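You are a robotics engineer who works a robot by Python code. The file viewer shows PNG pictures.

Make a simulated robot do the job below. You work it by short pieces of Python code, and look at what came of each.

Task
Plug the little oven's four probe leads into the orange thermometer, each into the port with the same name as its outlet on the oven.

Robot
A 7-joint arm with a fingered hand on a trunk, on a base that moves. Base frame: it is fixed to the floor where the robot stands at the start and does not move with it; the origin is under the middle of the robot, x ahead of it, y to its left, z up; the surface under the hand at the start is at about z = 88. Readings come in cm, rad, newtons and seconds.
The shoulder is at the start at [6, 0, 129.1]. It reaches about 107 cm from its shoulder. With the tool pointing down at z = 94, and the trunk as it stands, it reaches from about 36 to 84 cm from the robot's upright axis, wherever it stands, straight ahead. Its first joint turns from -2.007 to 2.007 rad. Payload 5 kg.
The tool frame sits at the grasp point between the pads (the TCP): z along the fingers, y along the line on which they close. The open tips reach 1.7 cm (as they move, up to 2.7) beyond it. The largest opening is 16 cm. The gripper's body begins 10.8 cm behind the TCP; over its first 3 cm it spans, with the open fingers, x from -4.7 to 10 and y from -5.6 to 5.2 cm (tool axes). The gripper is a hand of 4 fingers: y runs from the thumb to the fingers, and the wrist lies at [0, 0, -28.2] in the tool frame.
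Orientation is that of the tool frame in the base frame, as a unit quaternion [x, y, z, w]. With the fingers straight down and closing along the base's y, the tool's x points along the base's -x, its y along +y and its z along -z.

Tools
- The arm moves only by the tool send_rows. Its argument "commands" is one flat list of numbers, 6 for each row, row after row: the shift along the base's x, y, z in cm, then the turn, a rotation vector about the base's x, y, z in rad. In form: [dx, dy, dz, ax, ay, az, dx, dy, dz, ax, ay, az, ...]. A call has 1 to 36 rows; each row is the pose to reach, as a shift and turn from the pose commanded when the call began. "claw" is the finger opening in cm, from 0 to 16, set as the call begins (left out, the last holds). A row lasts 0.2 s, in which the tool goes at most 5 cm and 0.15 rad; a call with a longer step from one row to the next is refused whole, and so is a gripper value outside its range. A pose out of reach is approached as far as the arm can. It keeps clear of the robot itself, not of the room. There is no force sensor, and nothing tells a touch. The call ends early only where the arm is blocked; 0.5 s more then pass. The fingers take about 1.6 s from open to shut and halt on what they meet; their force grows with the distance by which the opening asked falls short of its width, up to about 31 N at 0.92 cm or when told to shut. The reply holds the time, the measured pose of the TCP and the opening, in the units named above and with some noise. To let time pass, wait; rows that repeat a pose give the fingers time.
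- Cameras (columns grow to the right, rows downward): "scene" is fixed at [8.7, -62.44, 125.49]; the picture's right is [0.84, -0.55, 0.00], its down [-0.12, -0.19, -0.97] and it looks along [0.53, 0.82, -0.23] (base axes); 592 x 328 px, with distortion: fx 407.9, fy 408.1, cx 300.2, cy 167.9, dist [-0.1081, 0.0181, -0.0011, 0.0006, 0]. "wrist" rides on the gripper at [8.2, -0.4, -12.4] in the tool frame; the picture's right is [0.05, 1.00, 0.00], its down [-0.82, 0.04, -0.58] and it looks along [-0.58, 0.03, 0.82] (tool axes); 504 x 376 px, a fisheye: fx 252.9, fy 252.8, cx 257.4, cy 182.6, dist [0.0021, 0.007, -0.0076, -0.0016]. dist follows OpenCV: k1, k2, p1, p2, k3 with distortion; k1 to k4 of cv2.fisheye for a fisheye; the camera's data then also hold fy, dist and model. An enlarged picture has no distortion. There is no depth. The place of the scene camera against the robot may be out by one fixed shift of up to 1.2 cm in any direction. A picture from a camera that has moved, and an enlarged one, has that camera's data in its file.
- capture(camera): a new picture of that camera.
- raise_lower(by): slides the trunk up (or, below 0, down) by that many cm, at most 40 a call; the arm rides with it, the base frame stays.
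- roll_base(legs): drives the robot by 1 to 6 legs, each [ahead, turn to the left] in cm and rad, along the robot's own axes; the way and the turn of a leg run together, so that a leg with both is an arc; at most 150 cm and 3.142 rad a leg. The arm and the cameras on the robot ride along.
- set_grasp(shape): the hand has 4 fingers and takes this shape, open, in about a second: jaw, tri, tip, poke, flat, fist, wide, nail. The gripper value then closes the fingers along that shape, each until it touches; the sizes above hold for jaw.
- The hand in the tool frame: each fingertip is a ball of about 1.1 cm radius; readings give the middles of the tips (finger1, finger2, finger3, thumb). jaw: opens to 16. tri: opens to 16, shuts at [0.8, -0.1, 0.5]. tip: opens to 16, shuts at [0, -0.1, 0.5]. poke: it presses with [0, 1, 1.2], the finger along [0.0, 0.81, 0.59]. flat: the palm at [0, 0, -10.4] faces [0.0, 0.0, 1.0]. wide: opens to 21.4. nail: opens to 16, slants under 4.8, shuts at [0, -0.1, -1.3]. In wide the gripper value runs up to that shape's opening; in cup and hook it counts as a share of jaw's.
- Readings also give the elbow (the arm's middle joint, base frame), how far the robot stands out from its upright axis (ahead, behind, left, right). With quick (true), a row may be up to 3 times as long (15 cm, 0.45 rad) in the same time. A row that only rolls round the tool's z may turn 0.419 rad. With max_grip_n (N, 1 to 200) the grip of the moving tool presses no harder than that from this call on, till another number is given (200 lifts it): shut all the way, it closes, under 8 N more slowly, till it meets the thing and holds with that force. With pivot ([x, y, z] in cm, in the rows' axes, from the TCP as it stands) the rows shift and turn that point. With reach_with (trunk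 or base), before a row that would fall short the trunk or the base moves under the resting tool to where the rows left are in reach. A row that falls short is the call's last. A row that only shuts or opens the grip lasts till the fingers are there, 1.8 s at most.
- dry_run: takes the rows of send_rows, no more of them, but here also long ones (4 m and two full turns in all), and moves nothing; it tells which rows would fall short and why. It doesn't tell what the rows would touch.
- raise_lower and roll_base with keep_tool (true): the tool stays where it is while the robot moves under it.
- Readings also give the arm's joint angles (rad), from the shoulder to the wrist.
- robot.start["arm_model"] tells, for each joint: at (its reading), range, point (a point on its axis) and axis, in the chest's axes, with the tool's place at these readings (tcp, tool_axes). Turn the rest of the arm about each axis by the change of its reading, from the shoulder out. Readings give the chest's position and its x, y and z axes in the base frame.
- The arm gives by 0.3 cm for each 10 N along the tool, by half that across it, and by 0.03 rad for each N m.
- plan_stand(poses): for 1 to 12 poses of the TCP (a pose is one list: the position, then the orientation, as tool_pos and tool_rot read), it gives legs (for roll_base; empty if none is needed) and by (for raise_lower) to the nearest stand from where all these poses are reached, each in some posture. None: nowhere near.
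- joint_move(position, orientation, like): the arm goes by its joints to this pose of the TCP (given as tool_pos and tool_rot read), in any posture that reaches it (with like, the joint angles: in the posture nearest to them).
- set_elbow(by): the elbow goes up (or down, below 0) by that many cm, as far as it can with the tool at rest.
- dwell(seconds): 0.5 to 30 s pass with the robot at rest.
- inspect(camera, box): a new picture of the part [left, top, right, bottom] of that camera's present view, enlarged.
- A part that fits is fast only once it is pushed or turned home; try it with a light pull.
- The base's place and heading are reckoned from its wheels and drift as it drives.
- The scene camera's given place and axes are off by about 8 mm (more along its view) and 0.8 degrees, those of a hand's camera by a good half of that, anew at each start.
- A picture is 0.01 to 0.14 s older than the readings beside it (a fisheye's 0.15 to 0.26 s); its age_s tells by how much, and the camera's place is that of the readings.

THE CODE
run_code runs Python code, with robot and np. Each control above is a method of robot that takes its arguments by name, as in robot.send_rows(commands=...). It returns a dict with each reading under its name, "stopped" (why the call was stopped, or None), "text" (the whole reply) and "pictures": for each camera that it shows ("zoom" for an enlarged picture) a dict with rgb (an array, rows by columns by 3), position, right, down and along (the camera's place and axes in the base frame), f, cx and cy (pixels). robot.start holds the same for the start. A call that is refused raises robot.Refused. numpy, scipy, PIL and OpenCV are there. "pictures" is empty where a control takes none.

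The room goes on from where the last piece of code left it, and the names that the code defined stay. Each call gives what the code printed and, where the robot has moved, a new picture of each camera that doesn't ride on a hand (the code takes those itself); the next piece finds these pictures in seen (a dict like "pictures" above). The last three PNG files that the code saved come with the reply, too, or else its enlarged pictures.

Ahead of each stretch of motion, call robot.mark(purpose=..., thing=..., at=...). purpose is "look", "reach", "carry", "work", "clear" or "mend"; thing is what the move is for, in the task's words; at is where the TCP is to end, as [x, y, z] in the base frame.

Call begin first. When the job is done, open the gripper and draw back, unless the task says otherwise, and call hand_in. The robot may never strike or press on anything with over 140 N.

Request:
begin()

```text
The code runs in /workdir/runs/start0.
time_s: 0.0
tool_pos: [42.97, 16.5, 120.47]
tool_rot: [-0.001, 1.0, 0.0, -0.001]
opening: 16.01
shape: jaw
fingertips: [[3.03, 8.97, 0.67], [0.05, 8.99, 0.73], [-3.0, 9.03, 0.65], [0.04, -9.19, 0.43]]
joint angles: [-0.649, 0.052, -0.234, 2.121, -0.295, 1.138, -1.473]
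elbow: [11.34, 2.72, 167.43]
trunk travel left (down, up): [-90.0, 9.0]
robot x, y, heading: [0.02, 0.13, -0.002]
stands out: [48.9, 30.2, 34.5, 34.5]
chest position: [-0.05, -0.02, 129.13]
chest axes: [[1.0, 0.0, 0.0], [0.0, 1.0, -0.0001], [0.0, 0.0001, 1.0]]
at 0 s; pictures: scene
```

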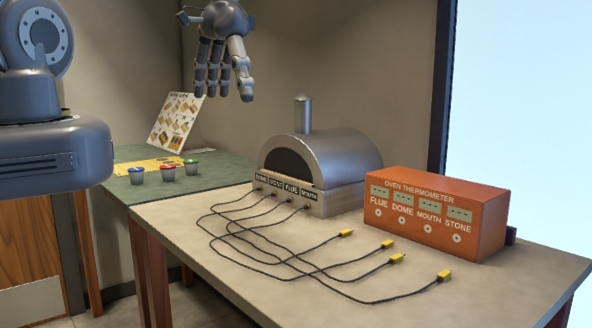

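```python
from PIL import Image
import json
print({k:v for k,v in robot.start.items() if k not in('pictures','text')})
def save(p,name,scale=1):
    im=Image.fromarray(p['rgb'])
    if scale!=1: im=im.resize((im.width*scale,im.height*scale),Image.LANCZOS)
    im.save(name)
r=robot.capture(camera='wrist'); w0=r['pictures']['wrist']; save(w0,'w0.png',2)
print({k:v for k,v in w0.items() if k!='rgb'})
r=robot.inspect(camera='scene',box=[180,160,380,310]); z=r['pictures']['zoom']; save(z,'z1.png'); print(z['rgb'].shape,{k:v for k,v in z.items() if k!='rgb'}); z1=z
r=robot.inspect(camera='scene',box=[325,160,525,310]); z=r['pictures']['zoom']; save(z,'z2.png'); z2=z
```

```text
{'stopped': None, 'time_s': 0.0, 'tool_pos': [42.97, 16.5, 120.47], 'tool_rot': [-0.001, 1.0, 0.0, -0.001], 'opening': 16.01, 'shape': 'jaw', 'fingertips': [[3.03, 8.97, 0.67], [0.05, 8.99, 0.73], [-3.0, 9.03, 0.65], [0.04, -9.19, 0.43]], 'joint angles': [-0.649, 0.052, -0.234, 2.121, -0.295, 1.138, -1.473], 'elbow': [11.34, 2.72, 167.43], 'trunk travel left (down, up)': [-90.0, 9.0], 'robot x, y, heading': [0.02, 0.13, -0.002], 'stands out': [48.9, 30.2, 34.5, 34.5], 'chest position': [-0.05, -0.02, 129.13], 'chest axes': [[1.0, 0.0, 0.0], [0.0, 1.0, -0.0001], [0.0, 0.0001, 1.0]], 'arm_model': {'at': [-0.64891, 0.05184, -0.2337, 2.12075, -0.29496, 1.13761, -1.47288], 'range': [[-1.95477, 1.95477], [-0.31416, 2.70526], [-2.56563, 2.56563], [0.03491, 2.56563], [-2.86234, 2.86234], [-2.86234, 2.86234], [-3.00197, 3.00197]], 'point': [[6.0, -0.01, -9.99], [6.0, -0.02, 0.01], [6.48, 0.35, 11.6], [11.21, 2.78, 38.44], [22.76, 7.83, 34.6], [43.02, 16.57, 19.5], [43.02, 16.57, 12.5]], 'axis': [[0.0, 0.0001, -1.0], [-0.6043, 0.7968, 0.0001], [0.0412, 0.0312, 0.9987], [-0.4036, 0.9148, -0.0119], [0.7577, 0.3269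, -0.5648], [-0.0846, 0.8618, -0.5001], [0.0, 0.0001, -1.0]], 'slides': [False, False, False, False, False, False, False], 'tcp': [43.02, 16.58, -8.67], 'tool_axes': [[-1.0, 0.0001, 0.0], [0.0001, 1.0, 0.0001], [0.0, 0.0001, -1.0]]}}
{'position': array([ 34.85,  16.14, 132.77]), 'right': array([-5.270e-02,  9.986e-01, -6.000e-04]), 'down': array([0.8156, 0.0434, 0.5769]), 'along': array([ 0.5762,  0.03  , -0.8168]), 'f': 252.9, 'cx': 257.4, 'cy': 182.6, 'fy': 252.8, 'dist': array([ 0.0021,  0.007 , -0.0076, -0.0016]), 'model': 'fisheye', 'age_s': 0.202}
(328, 592, 3) {'position': array([  8.7 , -62.44, 125.49]), 'right': array([ 0.838 , -0.5457,  0.    ]), 'down': array([-0.1244, -0.191 , -0.9737]), 'along': array([ 0.5313,  0.8159, -0.2279]), 'f': 872.1, 'cx': 340.8, 'cy': 16.9, 'age_s': 0.05}
at 0 s; pictures: w0.png, z1.png, z2.png
```

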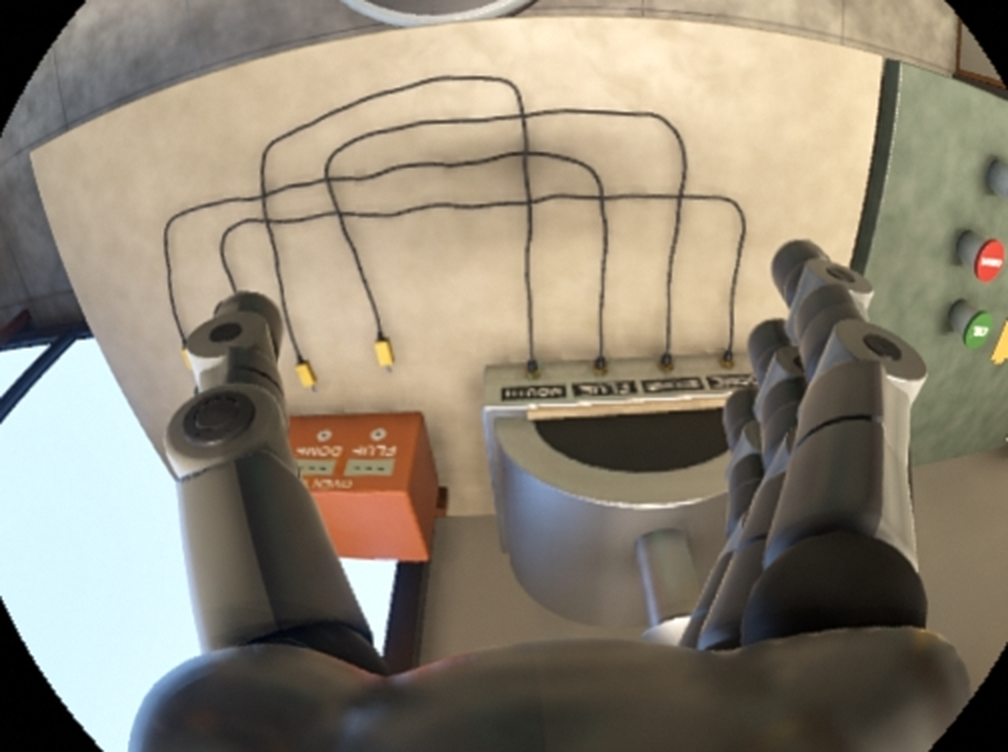

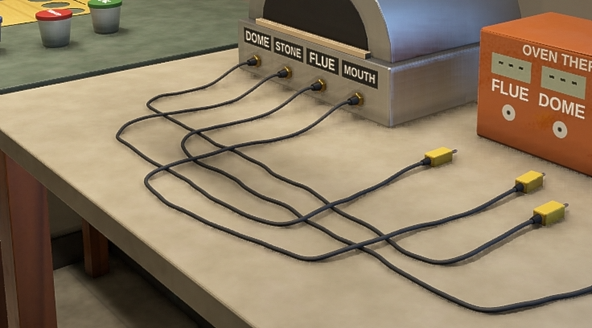

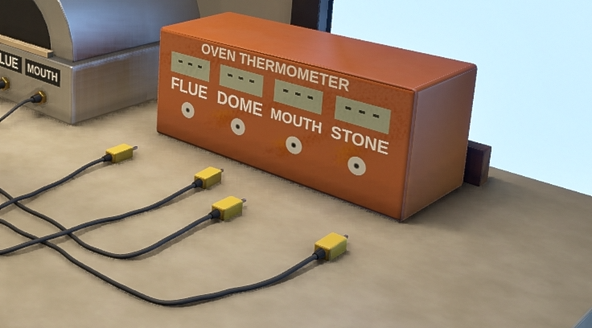

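```python
def zoom(cam,box,name):
    r=robot.inspect(camera=cam,box=box); z=r['pictures']['zoom']; save(z,name,2); return z
za=zoom('wrist',[70,20,230,140],'za.png')
zb=zoom('wrist',[230,20,390,140],'zb.png')
zc=zoom('scene',[190,185,310,290],'zc.png')
```

```text
at 0 s; pictures: za.png, zb.png, zc.png
```

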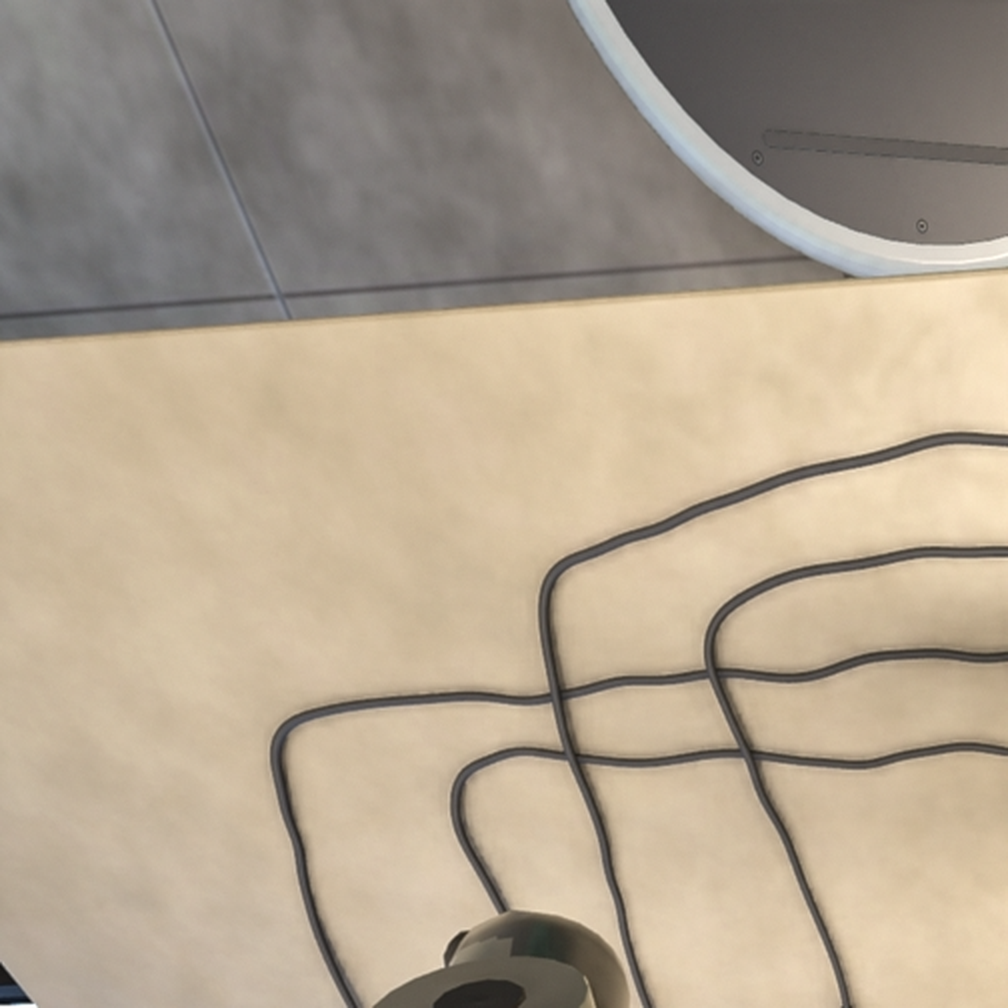

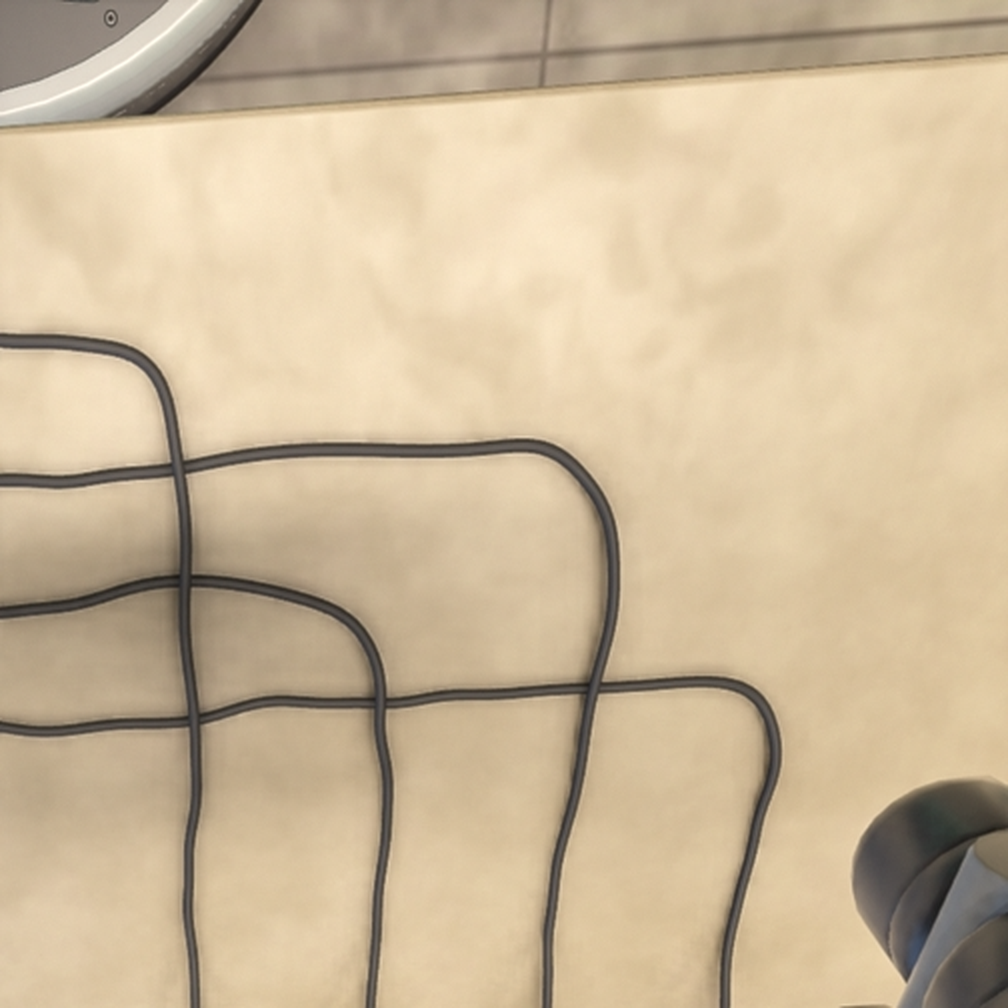

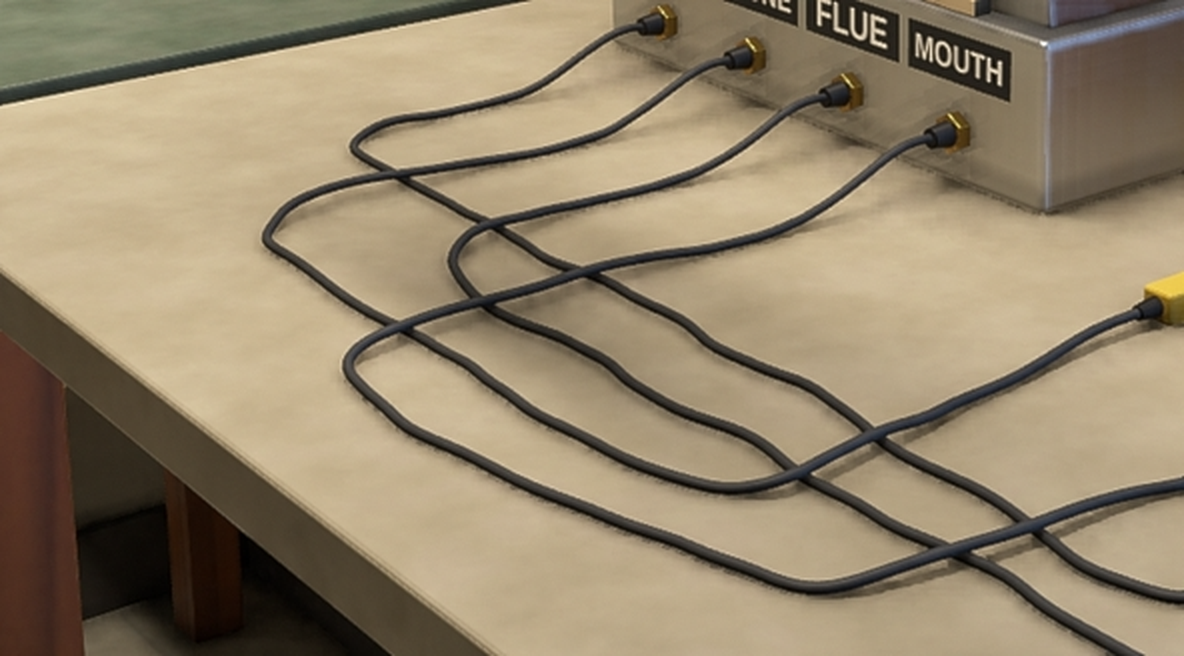

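```python
zd=zoom('scene',[330,220,420,270],'zd.png')
ze=zoom('scene',[365,185,480,250],'ze.png')
zf=zoom('scene',[410,255,470,290],'zf.png')
```

```text
at 0 s; pictures: zd.png, ze.png, zf.png
```

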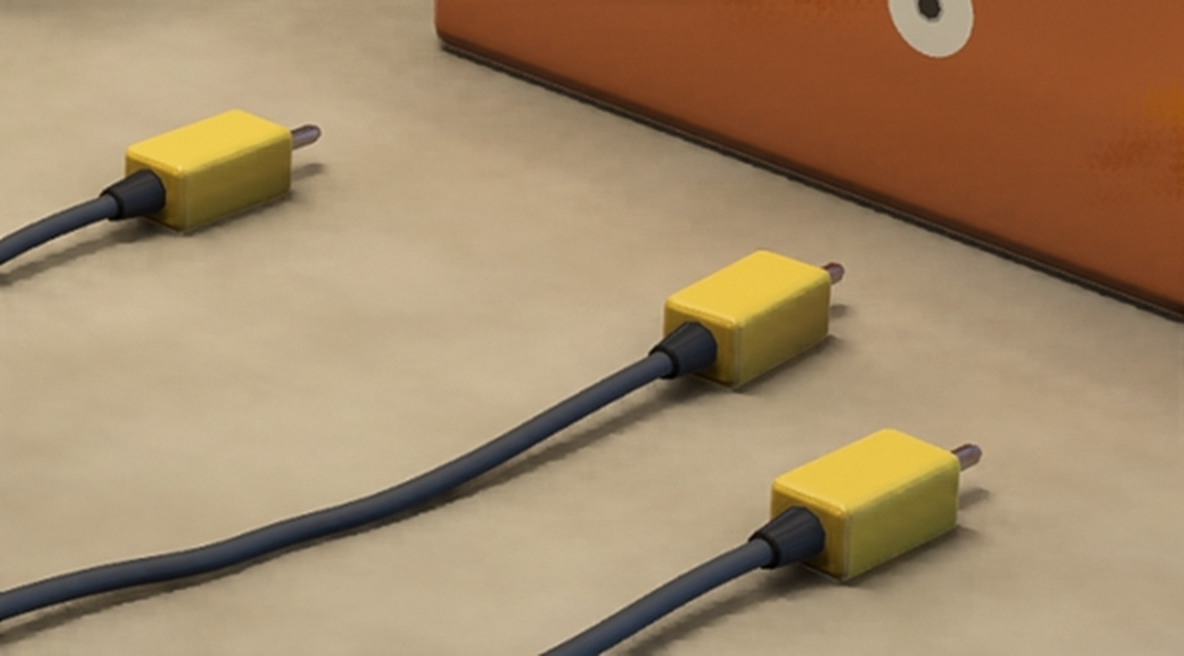

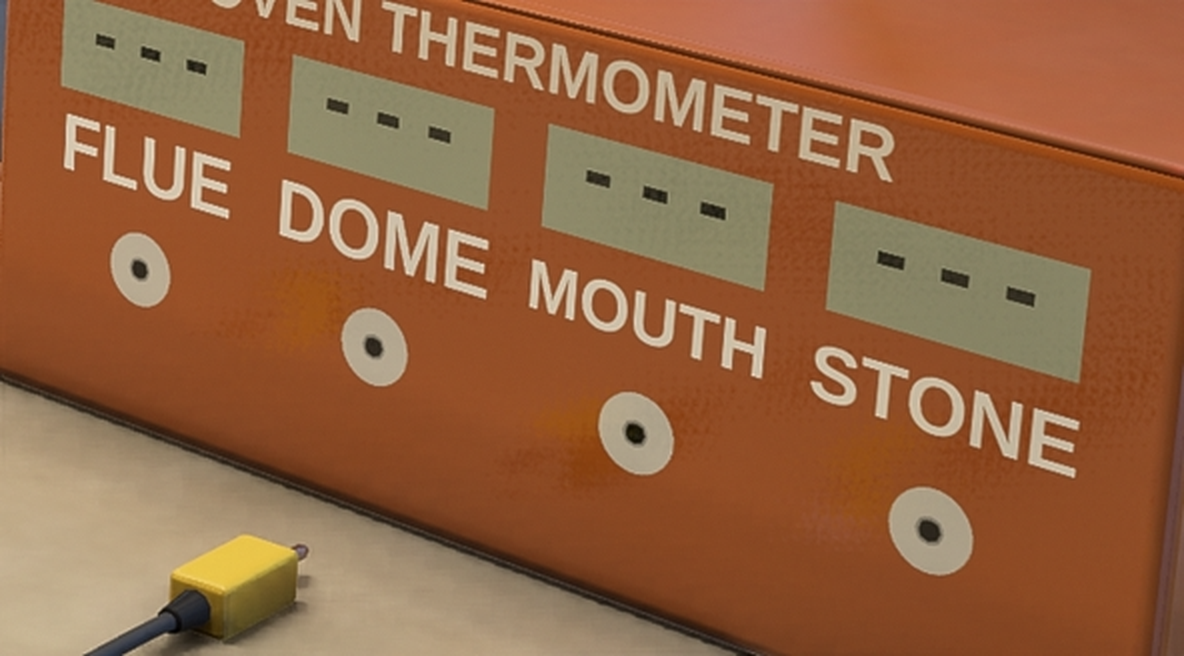

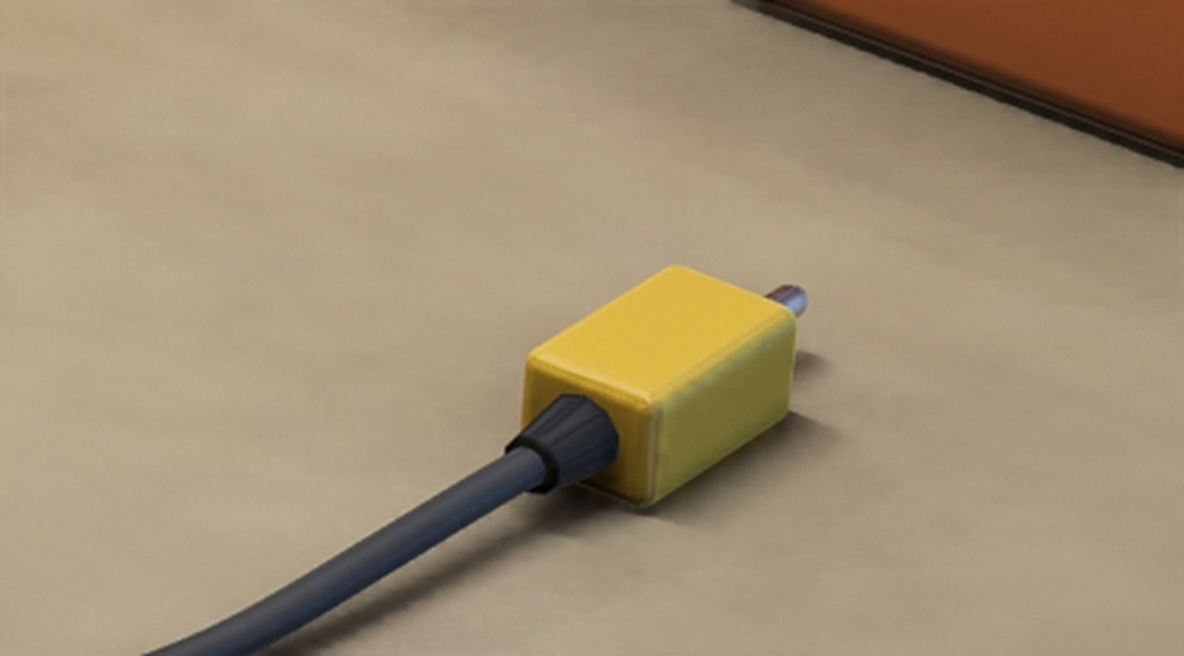

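```python
zg=zoom('wrist',[140,160,220,240],'zg.png')
zh=zoom('wrist',[235,165,315,245],'zh.png')
zi=zoom('wrist',[75,130,155,210],'zi.png')
for z in (zg,zh,zi,zd,ze,zf): print(z['rgb'].shape,{k:v for k,v in z.items() if k!='rgb'})
```

```text
(504, 504, 3) {'position': array([ 34.85,  16.14, 132.77]), 'right': array([-5.270e-02,  9.986e-01, -6.000e-04]), 'down': array([0.8156, 0.0434, 0.5769]), 'along': array([ 0.5762,  0.03  , -0.8168]), 'f': 1396.7, 'cx': 711.9, 'cy': 144.9, 'age_s': 0.202}
(504, 504, 3) {'position': array([ 34.85,  16.14, 132.77]), 'right': array([-5.270e-02,  9.986e-01, -6.000e-04]), 'down': array([0.8156, 0.0434, 0.5769]), 'along': array([ 0.5762,  0.03  , -0.8168]), 'f': 1537.3, 'cx': 139.7, 'cy': 109.1, 'age_s': 0.202}
(504, 504, 3) {'position': array([ 34.85,  16.14, 132.77]), 'right': array([-5.270e-02,  9.986e-01, -6.000e-04]), 'down': array([0.8156, 0.0434, 0.5769]), 'along': array([ 0.5762,  0.03  , -0.8168]), 'f': 1083.9, 'cx': 968.7, 'cy': 319.7, 'age_s': 0.202}
(328, 592, 3) {'position': array([  8.7 , -62.44, 125.49]), 'right': array([ 0.838 , -0.5457,  0.    ]), 'down': array([-0.1244, -0.191 , -0.9737]), 'along': array([ 0.5313,  0.8159, -0.2279]), 'f': 2593.8, 'cx': -186.1, 'cy': -332.2, 'age_s': 0.05}
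(328, 592, 3) {'position': array([  8.7 , -62.44, 125.49]), 'right': array([ 0.838 , -0.5457,  0.    ]), 'down': array([-0.1244, -0.191 , -0.9737]), 'along': array([ 0.5313,  0.8159, -0.2279]), 'f': 1992.5, 'cx': -313.3, 'cy': -84.0, 'age_s': 0.05}
(328, 592, 3) {'position': array([  8.7 , -62.44, 125.49]), 'right': array([ 0.838 , -0.5457,  0.    ]), 'down': array([-0.1244, -0.191 , -0.9737]), 'along': array([ 0.5313,  0.8159, -0.2279]), 'f': 3564.9, 'cx': -953.8, 'cy': -771.5, 'age_s': 0.05}
at 0 s; pictures: zg.png, zh.png, zi.png
```

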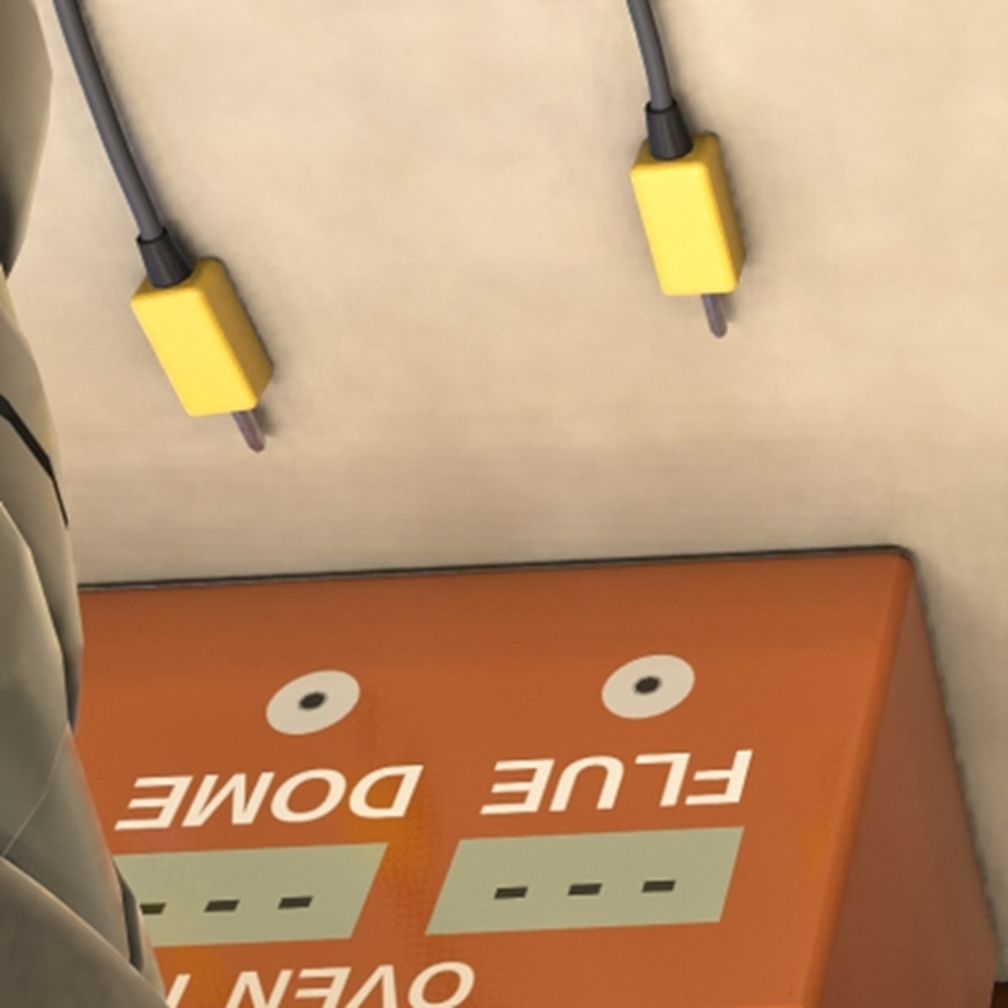

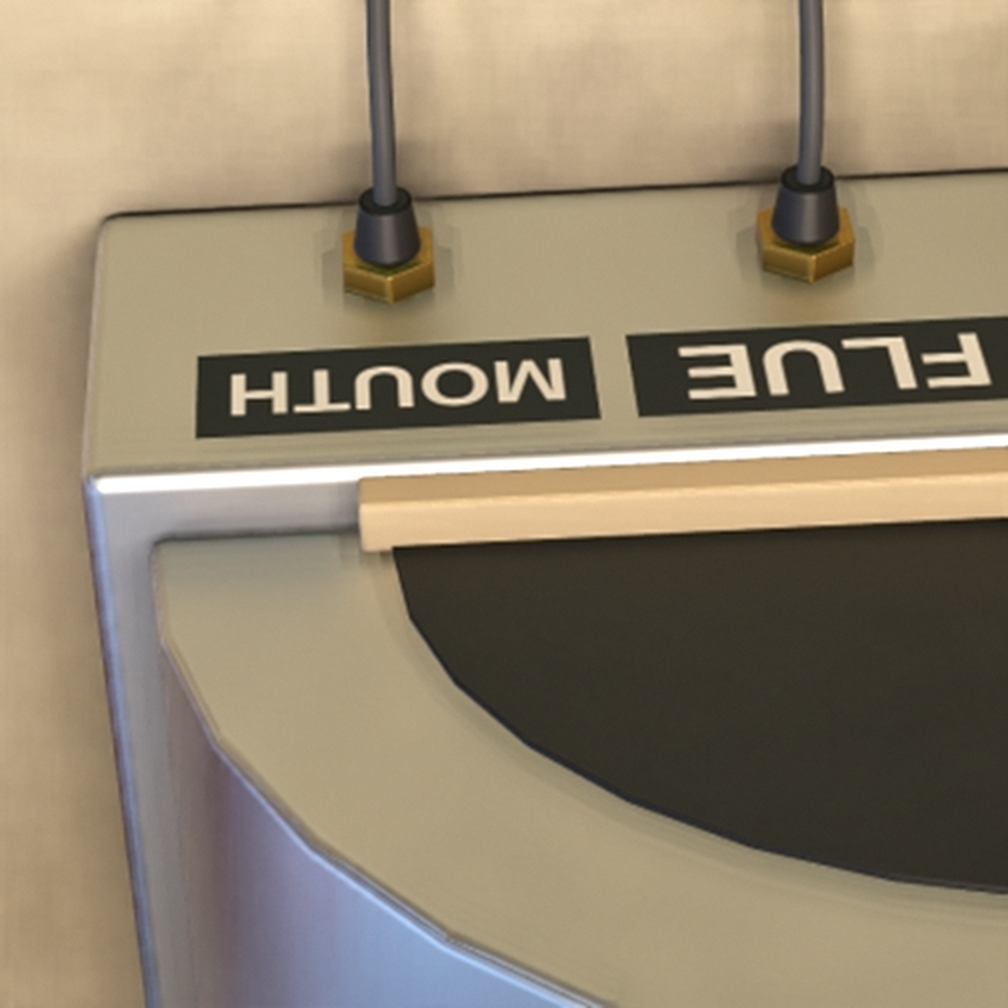

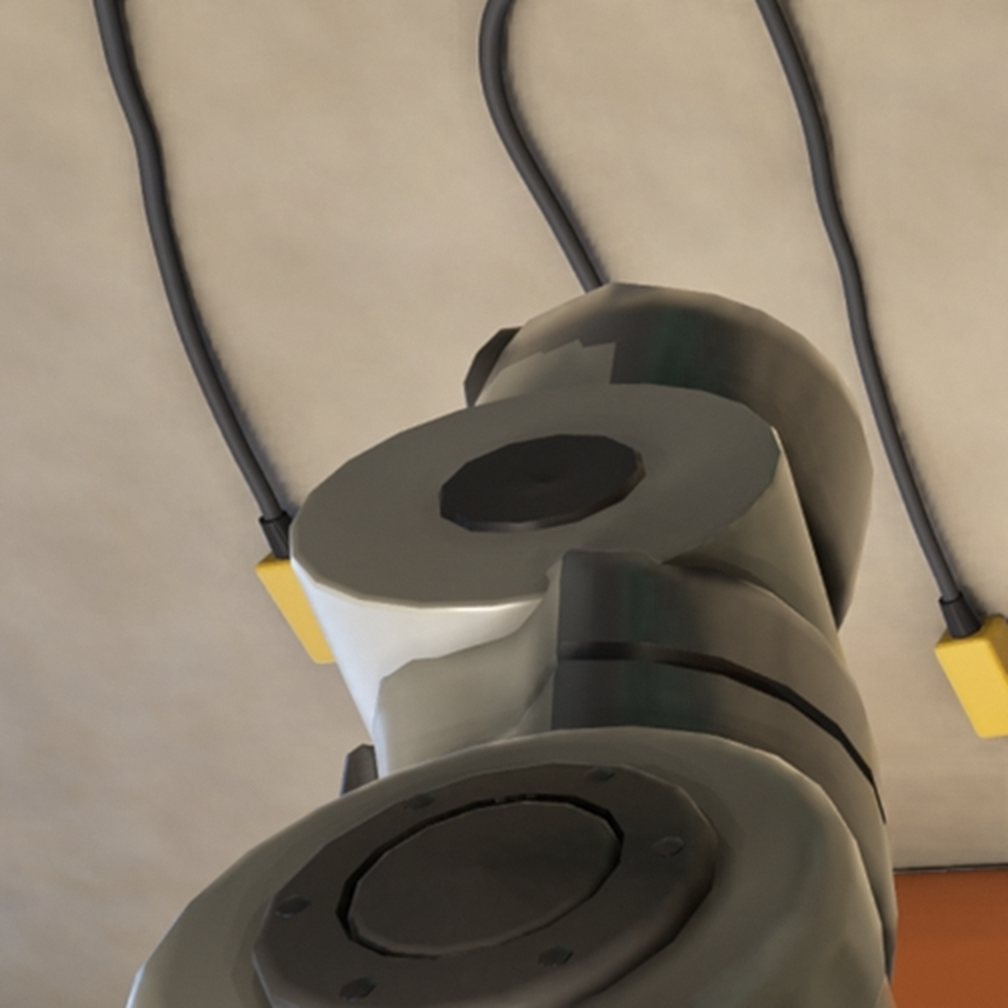

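```python
np.set_printoptions(precision=3,suppress=True,linewidth=150)
def ray(z,u,v,s=2):
    u=(u+0.5)/s-0.5; v=(v+0.5)/s-0.5
    d=z['along']+z['right']*(u-z['cx'])/z['f']+z['down']*(v-z['cy'])/z['f']
    return np.array(z['position'],float),d/np.linalg.norm(d)
def tri(rays):
    A=np.zeros((3,3));b=np.zeros(3)
    for o,d in rays:
        M=np.eye(3)-np.outer(d,d);A+=M;b+=M@o
    p=np.linalg.solve(A,b)
    return p,[float(np.linalg.norm(np.cross(p-o,d)).round(3)) for o,d in rays]
def onz(r,zz):
    o,d=r; return o+d*(zz-o[2])/d[2]
print('FLUE',tri([ray(zg,647,685),ray(ze,140,269)]))
print('DOME',tri([ray(zg,313,701),ray(ze,374,346)]))
print('tip1',tri([ray(zg,720,336),ray(zd,320,131)]))
print('tip2',tri([ray(zg,260,451),ray(zd,843,268)]))
print('p1 top rear -y',tri([ray(zg,631,167),ray(zd,183,175)]))
print('p1 top rear +y',tri([ray(zg,705,164),ray(zd,125,152)]))
print('p1 top front -y',tri([ray(zg,664,296),ray(zd,291,129)]))
print('p1 top front +y',tri([ray(zg,735,292),ray(zd,237,108)]))
print('p1 bot rear +y',tri([ray(zg,717,133),ray(zd,125,205)]))
print('therm bottom corner',tri([ray(zg,912,549),ray(zd,437,45)]))
for nm,z,c in [('p1',zd,[(183,232),(291,187)]),('p2',zd,[(737,387),(829,330)]),('p3',zd,[(845,581),(957,522)]),('p4',zf,[(650,508),(790,412)])]:
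    print(nm,[onz(ray(z,*q),88) for q in c])
```

```text
FLUE (array([72.898,  3.095, 93.554]), [0.286, 0.286])
DOME (array([73.809, -3.458, 93.45 ]), [0.319, 0.319])
tip1 (array([66.921,  4.372, 90.113]), [0.181, 0.181])
tip2 (array([70.415, -4.989, 89.964]), [0.256, 0.256])
p1 top rear -y (array([62.852,  3.258, 90.579]), [0.165, 0.165])
p1 top rear +y (array([62.669,  4.613, 90.605]), [0.137, 0.137])
p1 top front -y (array([65.581,  3.596, 90.718]), [0.163, 0.163])
p1 top front +y (array([65.43 ,  4.913, 90.709]), [0.166, 0.166])
p1 bot rear +y (array([62.671,  4.611, 89.594]), [0.16, 0.16])
therm bottom corner (array([72.598,  7.6  , 89.511]), [0.207, 0.207])
p1 [array([65.44 ,  6.146, 88.   ]), array([68.468,  6.702, 88.   ])]
p2 [array([69.121, -4.19 , 88.   ]), array([72.149, -3.372, 88.   ])]
p3 [array([ 65.393, -10.288,  88.   ]), array([68.411, -9.806, 88.   ])]
p4 [array([ 67.457, -20.719,  88.   ]), array([ 70.388, -20.231,  88.   ])]
at 0 s; pictures: none, as the robot has not moved
```

```python
zj=zoom('scene',[180,55,270,110],'zj.png')
zk=zoom('scene',[140,0,330,110],'zk.png')
zl=zoom('wrist',[360,110,450,220],'zl.png')
```

```text
at 0 s; pictures: zj.png, zk.png, zl.png
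```

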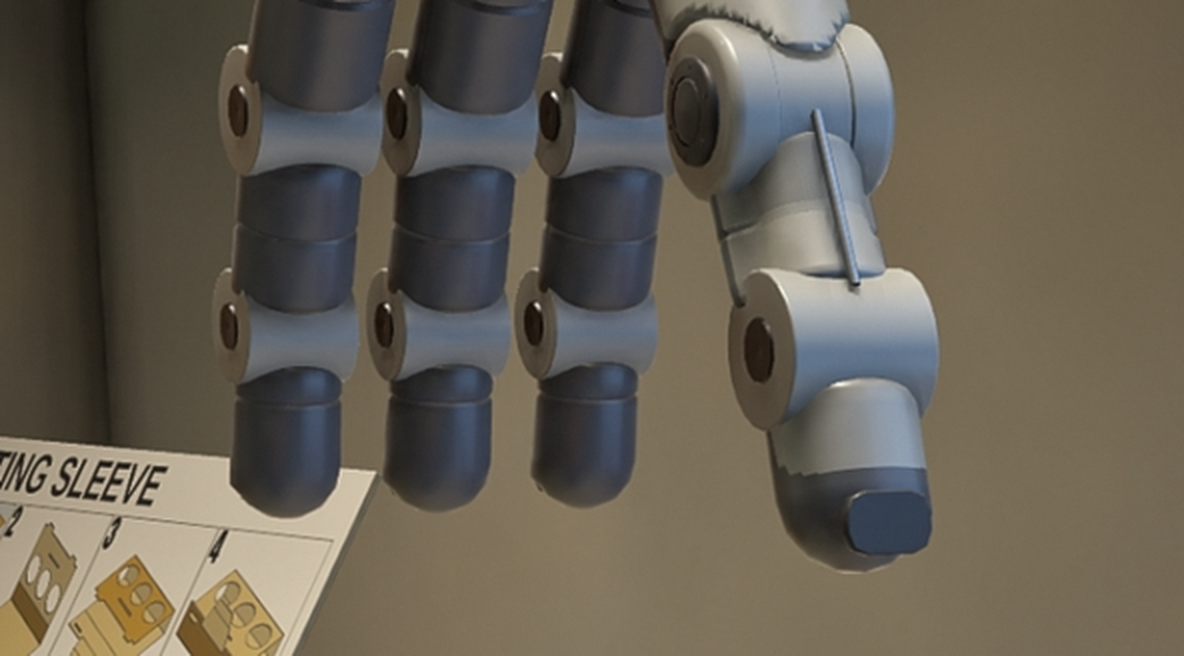

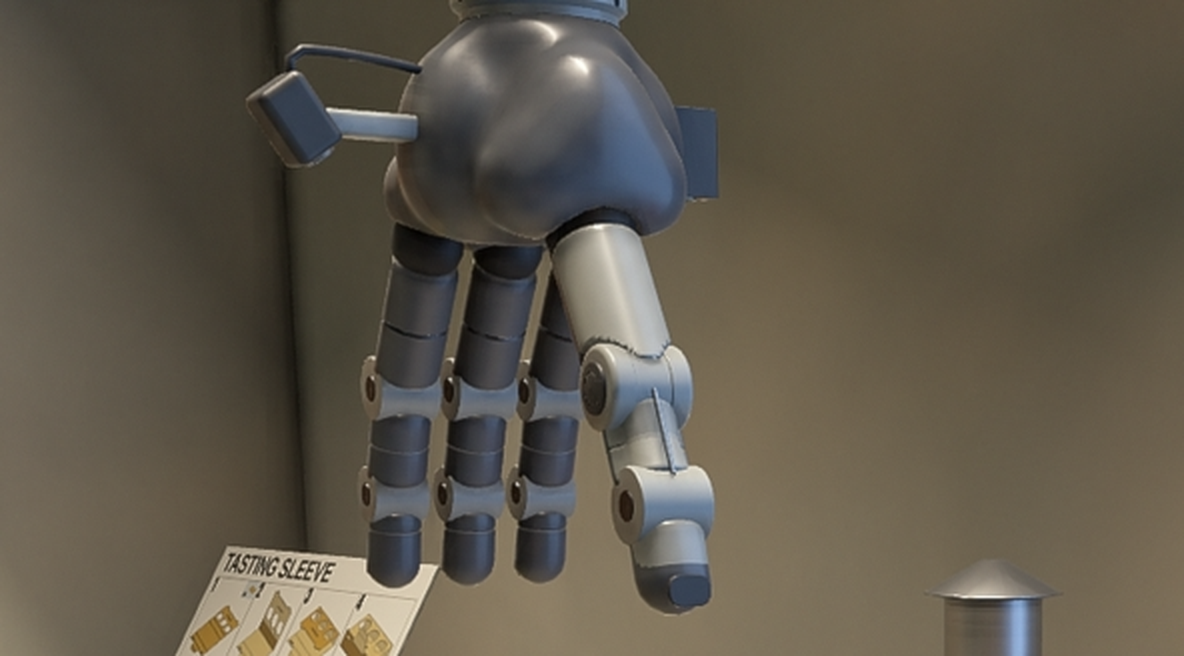

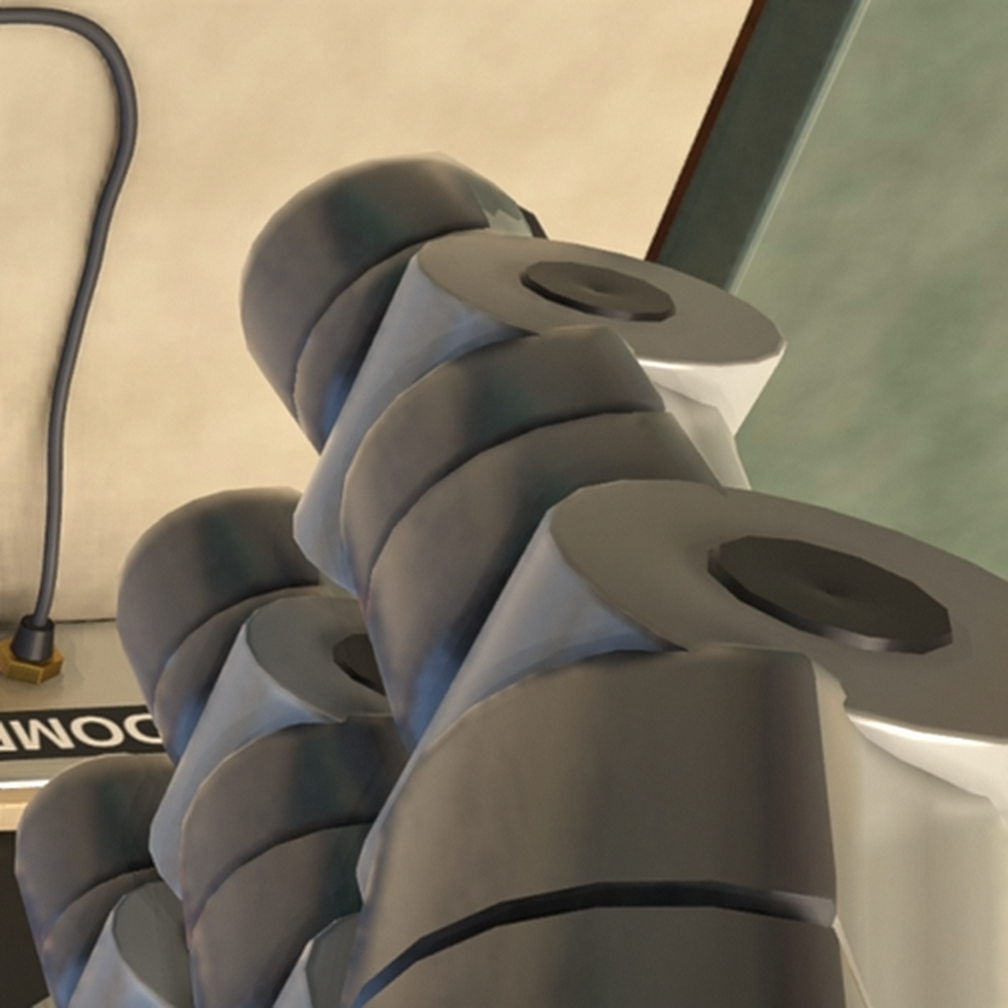

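```python
from scipy.spatial.transform import Rotation as Rot
from scipy.optimize import least_squares
import cv2
def proj(z,P,s=2):
    P=np.atleast_2d(P)-z['position']
    d=P@z['along']
    u=z['cx']+z['f']*(P@z['right'])/d; v=z['cy']+z['f']*(P@z['down'])/d
    return np.stack([(u+0.5)*s-0.5,(v+0.5)*s-0.5],1)
st=robot.start
R0=Rot.from_quat(st['tool_rot']);p0=np.array(st['tool_pos'])
tips=R0.apply(st['fingertips'])+p0
print(tips, proj(zj,tips), zj['f'])
dep=(tips-zj['position'])@zj['along']; print(dep, np.array([55,53.5,52.5,77.5])/2/zj['f']*dep)
print(proj(zl,tips),zl['f'],proj(zi,tips))
def zbox(cam,u,v,w,h=None):
    h=h or w
    return [int(round(u-w/2)),int(round(v-h/2)),int(round(u+w/2)),int(round(v+h/2))]
s1=zoom('scene',zbox('s',346,233,36,20),'s1.png')
w1=zoom('wrist',zbox('w',192,177,30),'w1.png')
print(s1['f'],w1['f'])
```

```text
[[ 39.921  25.464 119.806]
 [ 42.901  25.49  119.74 ]
 [ 45.951  25.536 119.814]
 [ 42.948   7.31  120.04 ]] [[326.851 530.738]
 [475.58  528.783]
 [621.752 519.53 ]
 [896.157 569.232]] 2357.9
[89.604 91.223 92.864 76.347] [1.045 1.035 1.034 1.255]
[[  409.435   287.136]
 [  259.46    608.315]
 [  145.724   879.166]
 [-1900.365   534.644]] 901.9 [[3360.749  177.973]
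 [3180.509  563.965]
 [3043.822  889.473]
 [ 584.84   475.427]]
5899.6 1880.1
at 0 s; pictures: s1.png, w1.png
```

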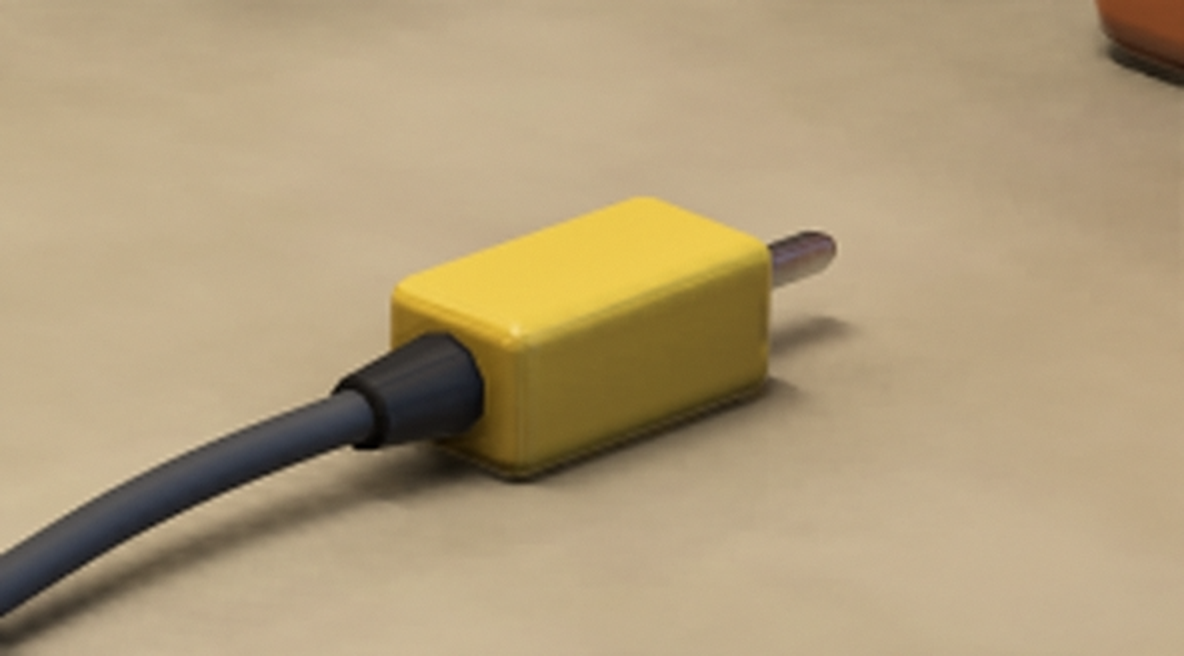

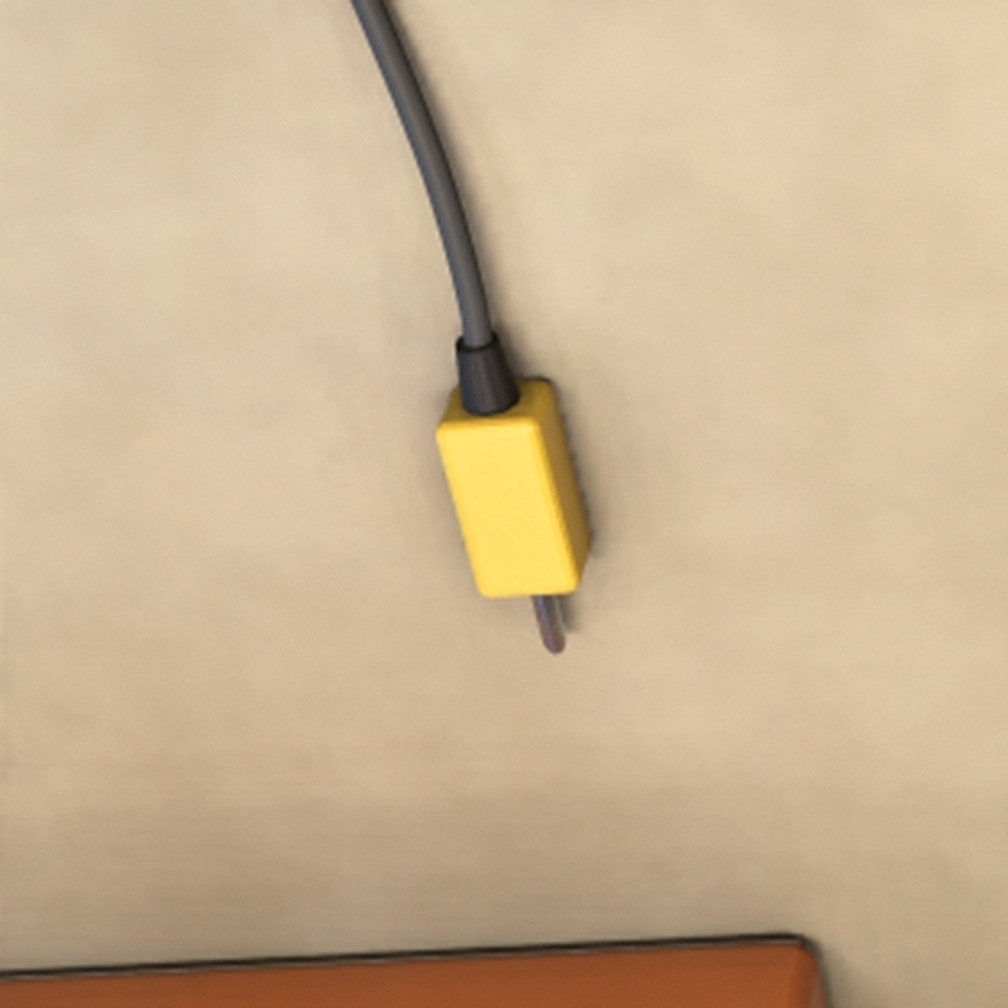

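```python
def axes(z):
    M=np.stack([z['right'],z['down'],z['along']],1)
    U,_,Vt=np.linalg.svd(M); return U@Vt
def corr(z,c):
    M=axes(z); M2=M@Rot.from_rotvec(c[3:]).as_matrix()
    o=dict(z); o['position']=np.array(z['position'])+M@c[:3]; o['right'],o['down'],o['along']=M2.T
    return o
OBS=[] # (cam,z,u,v,id or point,sigma_px,sigma_cm)
for P,uv in zip(tips,[(286,463),(438.5,459.5),(584.5,455.5),(853,495)]): OBS.append(('s',zj,*uv,P,2,0.07))
for nm,a,b in [('FLUE',(zg,647,685),(ze,140,269)),('DOME',(zg,313,701),(ze,374,346)),('tip1',(w1,557,653),(s1,835,243)),('tip2',(zg,260,451),(zd,843,268)),('gM',(zh,382,200),(zc,929,138)),('gF',(zh,808,178),(zc,824,97))]:
    OBS.append(('w',*a,nm,2,0.05));OBS.append(('s',*b,nm,2,0.03))
def bundle(OBS,extra=None,verbose=True):
    ids=sorted({o[4] for o in OBS if isinstance(o[4],str)})
    x0=np.zeros(12+3*len(ids))
    for i,n in enumerate(ids):
        x0[12+3*i:15+3*i]=tri([ray(o[1],o[2],o[3]) for o in OBS if isinstance(o[4],str) and o[4]==n])[0]
    def res(x):
        pts={n:x[12+3*i:15+3*i] for i,n in enumerate(ids)}
        r=[x[:3]/np.array([.8,.8,1.0]),x[3:6]/0.009,x[6:9]/np.array([.25,.25,.35]),x[9:12]/0.006]
        for c,z,u,v,P,sp,sc in OBS:
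            zc_=corr(z,x[:6] if c=='s' else x[6:12])
            P=pts[P] if isinstance(P,str) else P
            d=np.linalg.norm(P-zc_['position'])
            r.append((proj(zc_,P)[0]-[u,v])/np.hypot(sp,sc*2*z['f']/d))
        if extra: r.append(np.array(extra(pts)))
        return np.concatenate(r)
    s=least_squares(res,x0)
    pts={n:s.x[12+3*i:15+3*i] for i,n in enumerate(ids)}
    C=np.linalg.inv(s.jac.T@s.jac); sd=np.sqrt(np.diag(C))
    if verbose:
        print('scene',s.x[:6],'wrist',s.x[6:12],'cost',s.cost); print('sd',sd[:12])
        for i,n in enumerate(ids): print(n,pts[n],sd[12+3*i:15+3*i])
    return s.x[:6],s.x[6:12],pts,s
cs,cw,pts,s=bundle(OBS,lambda p:[(p['FLUE'][2]-p['DOME'][2])/.02,(p['tip1'][2]-p['tip2'][2])/.03,(p['gM'][2]-p['gF'][2])/.02])
def ymask(z):
    im=cv2.resize(z['rgb'],None,fx=2,fy=2,interpolation=cv2.INTER_CUBIC)
    hsv=cv2.cvtColor(cv2.GaussianBlur(im,(0,0),1.0),cv2.COLOR_RGB2HSV)
    m=((hsv[...,0]>17)&(hsv[...,0]<40)&(hsv[...,1]>115)&(hsv[...,2]>50)).astype(np.uint8)
    return im,m
def hullpts(z,near=None):
    im,m=ymask(z)
    m=cv2.morphologyEx(m,cv2.MORPH_OPEN,np.ones((5,5),np.uint8))
    n,lab,stt,cen=cv2.connectedComponentsWithStats(m)
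    k=1+np.argmax(stt[1:,4]) if near is None else 1+np.argmin(np.linalg.norm(cen[1:]-near,axis=1)+1e4*(stt[1:,4]<500))
    c=max(cv2.findContours((lab==k).astype(np.uint8),cv2.RETR_EXTERNAL,cv2.CHAIN_APPROX_NONE)[0],key=len)
    h=cv2.convexHull(c)
    c=c[:,0].astype(float)
    keep=[abs(cv2.pointPolygonTest(h,(float(a),float(b)),True))<2.5 for a,b in c]
    return c[keep][::4]
from scipy.spatial import ConvexHull
sph=np.array([[np.cos(a)*np.cos(b),np.sin(a)*np.cos(b),np.sin(b)] for a in np.arange(0,6.28,np.pi/6) for b in np.linspace(-np.pi/2,np.pi/2,7)])
def boxpts(dim,r=0.12):
    c=np.array([[a,b,c] for a in(-1,1) for b in(-1,1) for c in(-1,1)])*(np.array(dim)/2-r)
    return (c[:,None]+r*sph[None]).reshape(-1,3)
def sil(z,P,pp):
    h=ConvexHull(proj(z,P)); return (pp@h.equations[:,:2].T+h.equations[:,2]).max(1)
V=[(corr(s1,cs),hullpts(s1)),(corr(w1,cw),hullpts(w1))]
def f(x):
    P=Rot.from_euler('z',x[3]).apply(boxpts(x[4:7]))+x[:3]
    return np.concatenate([sil(z,P,pp) for z,pp in V])
s=least_squares(f,[64.5,4,89,0.1,3,1.5,1.3],loss='soft_l1',f_scale=2); print(s.x,np.abs(s.fun).mean())
```

```text
scene [ 0.405  0.759  0.279 -0.005  0.003  0.001] wrist [ 0.026 -0.033 -0.207 -0.    -0.    -0.004] cost 2.0858382950278593
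sd [0.341 0.369 0.759 0.005 0.004 0.005 0.245 0.217 0.273 0.005 0.006 0.004]
DOME [74.613 -3.865 92.347] [0.49  0.362 0.383]
FLUE [73.797  2.812 92.347] [0.476 0.359 0.383]
gF [63.155 26.43  90.703] [0.384 0.453 0.368]
gM [63.997 19.387 90.703] [0.387 0.399 0.368]
tip1 [67.721  4.078 88.855] [0.419 0.356 0.398]
tip2 [71.115 -5.45  88.856] [0.466 0.362 0.402]
[64.851  3.746 88.842  0.113  2.883  1.427  1.277] 0.953257180861992
at 0 s; pictures: none, as the robot has not moved
```

```python
robot.mark(purpose='reach',thing='STONE probe plug',at=[64.8,3.7,89.0])
r=robot.set_grasp(shape='nail'); print(r['text'])
zj2=zoom('scene',[150,10,310,110],'zj2.png')
w=robot.capture(camera='wrist')['pictures']['wrist']; save(w,'w.png',2)
```

```text
time_s: 0.9
tool_pos: [42.97, 16.5, 120.47]
tool_rot: [-0.001, 1.0, 0.0, -0.001]
opening: 16.01
shape: nail
fingertips: [[3.08, 12.25, -1.37], [0.05, 8.99, 0.73], [-3.01, 12.21, -1.24], [0.06, -9.29, 0.42]]
joint angles: [-0.649, 0.052, -0.234, 2.121, -0.295, 1.138, -1.473]
elbow: [11.34, 2.72, 167.43]
trunk travel left (down, up): [-90.0, 9.0]
robot x, y, heading: [0.02, 0.13, -0.002]
stands out: [48.9, 30.2, 34.5, 34.5]
chest position: [-0.04, -0.03, 129.13]
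chest axes: [[1.0, 0.0, 0.0], [0.0, 1.0, -0.0001], [0.0, 0.0001, 1.0]]
at 1 s; pictures: scene, zj2.png, w.png
```

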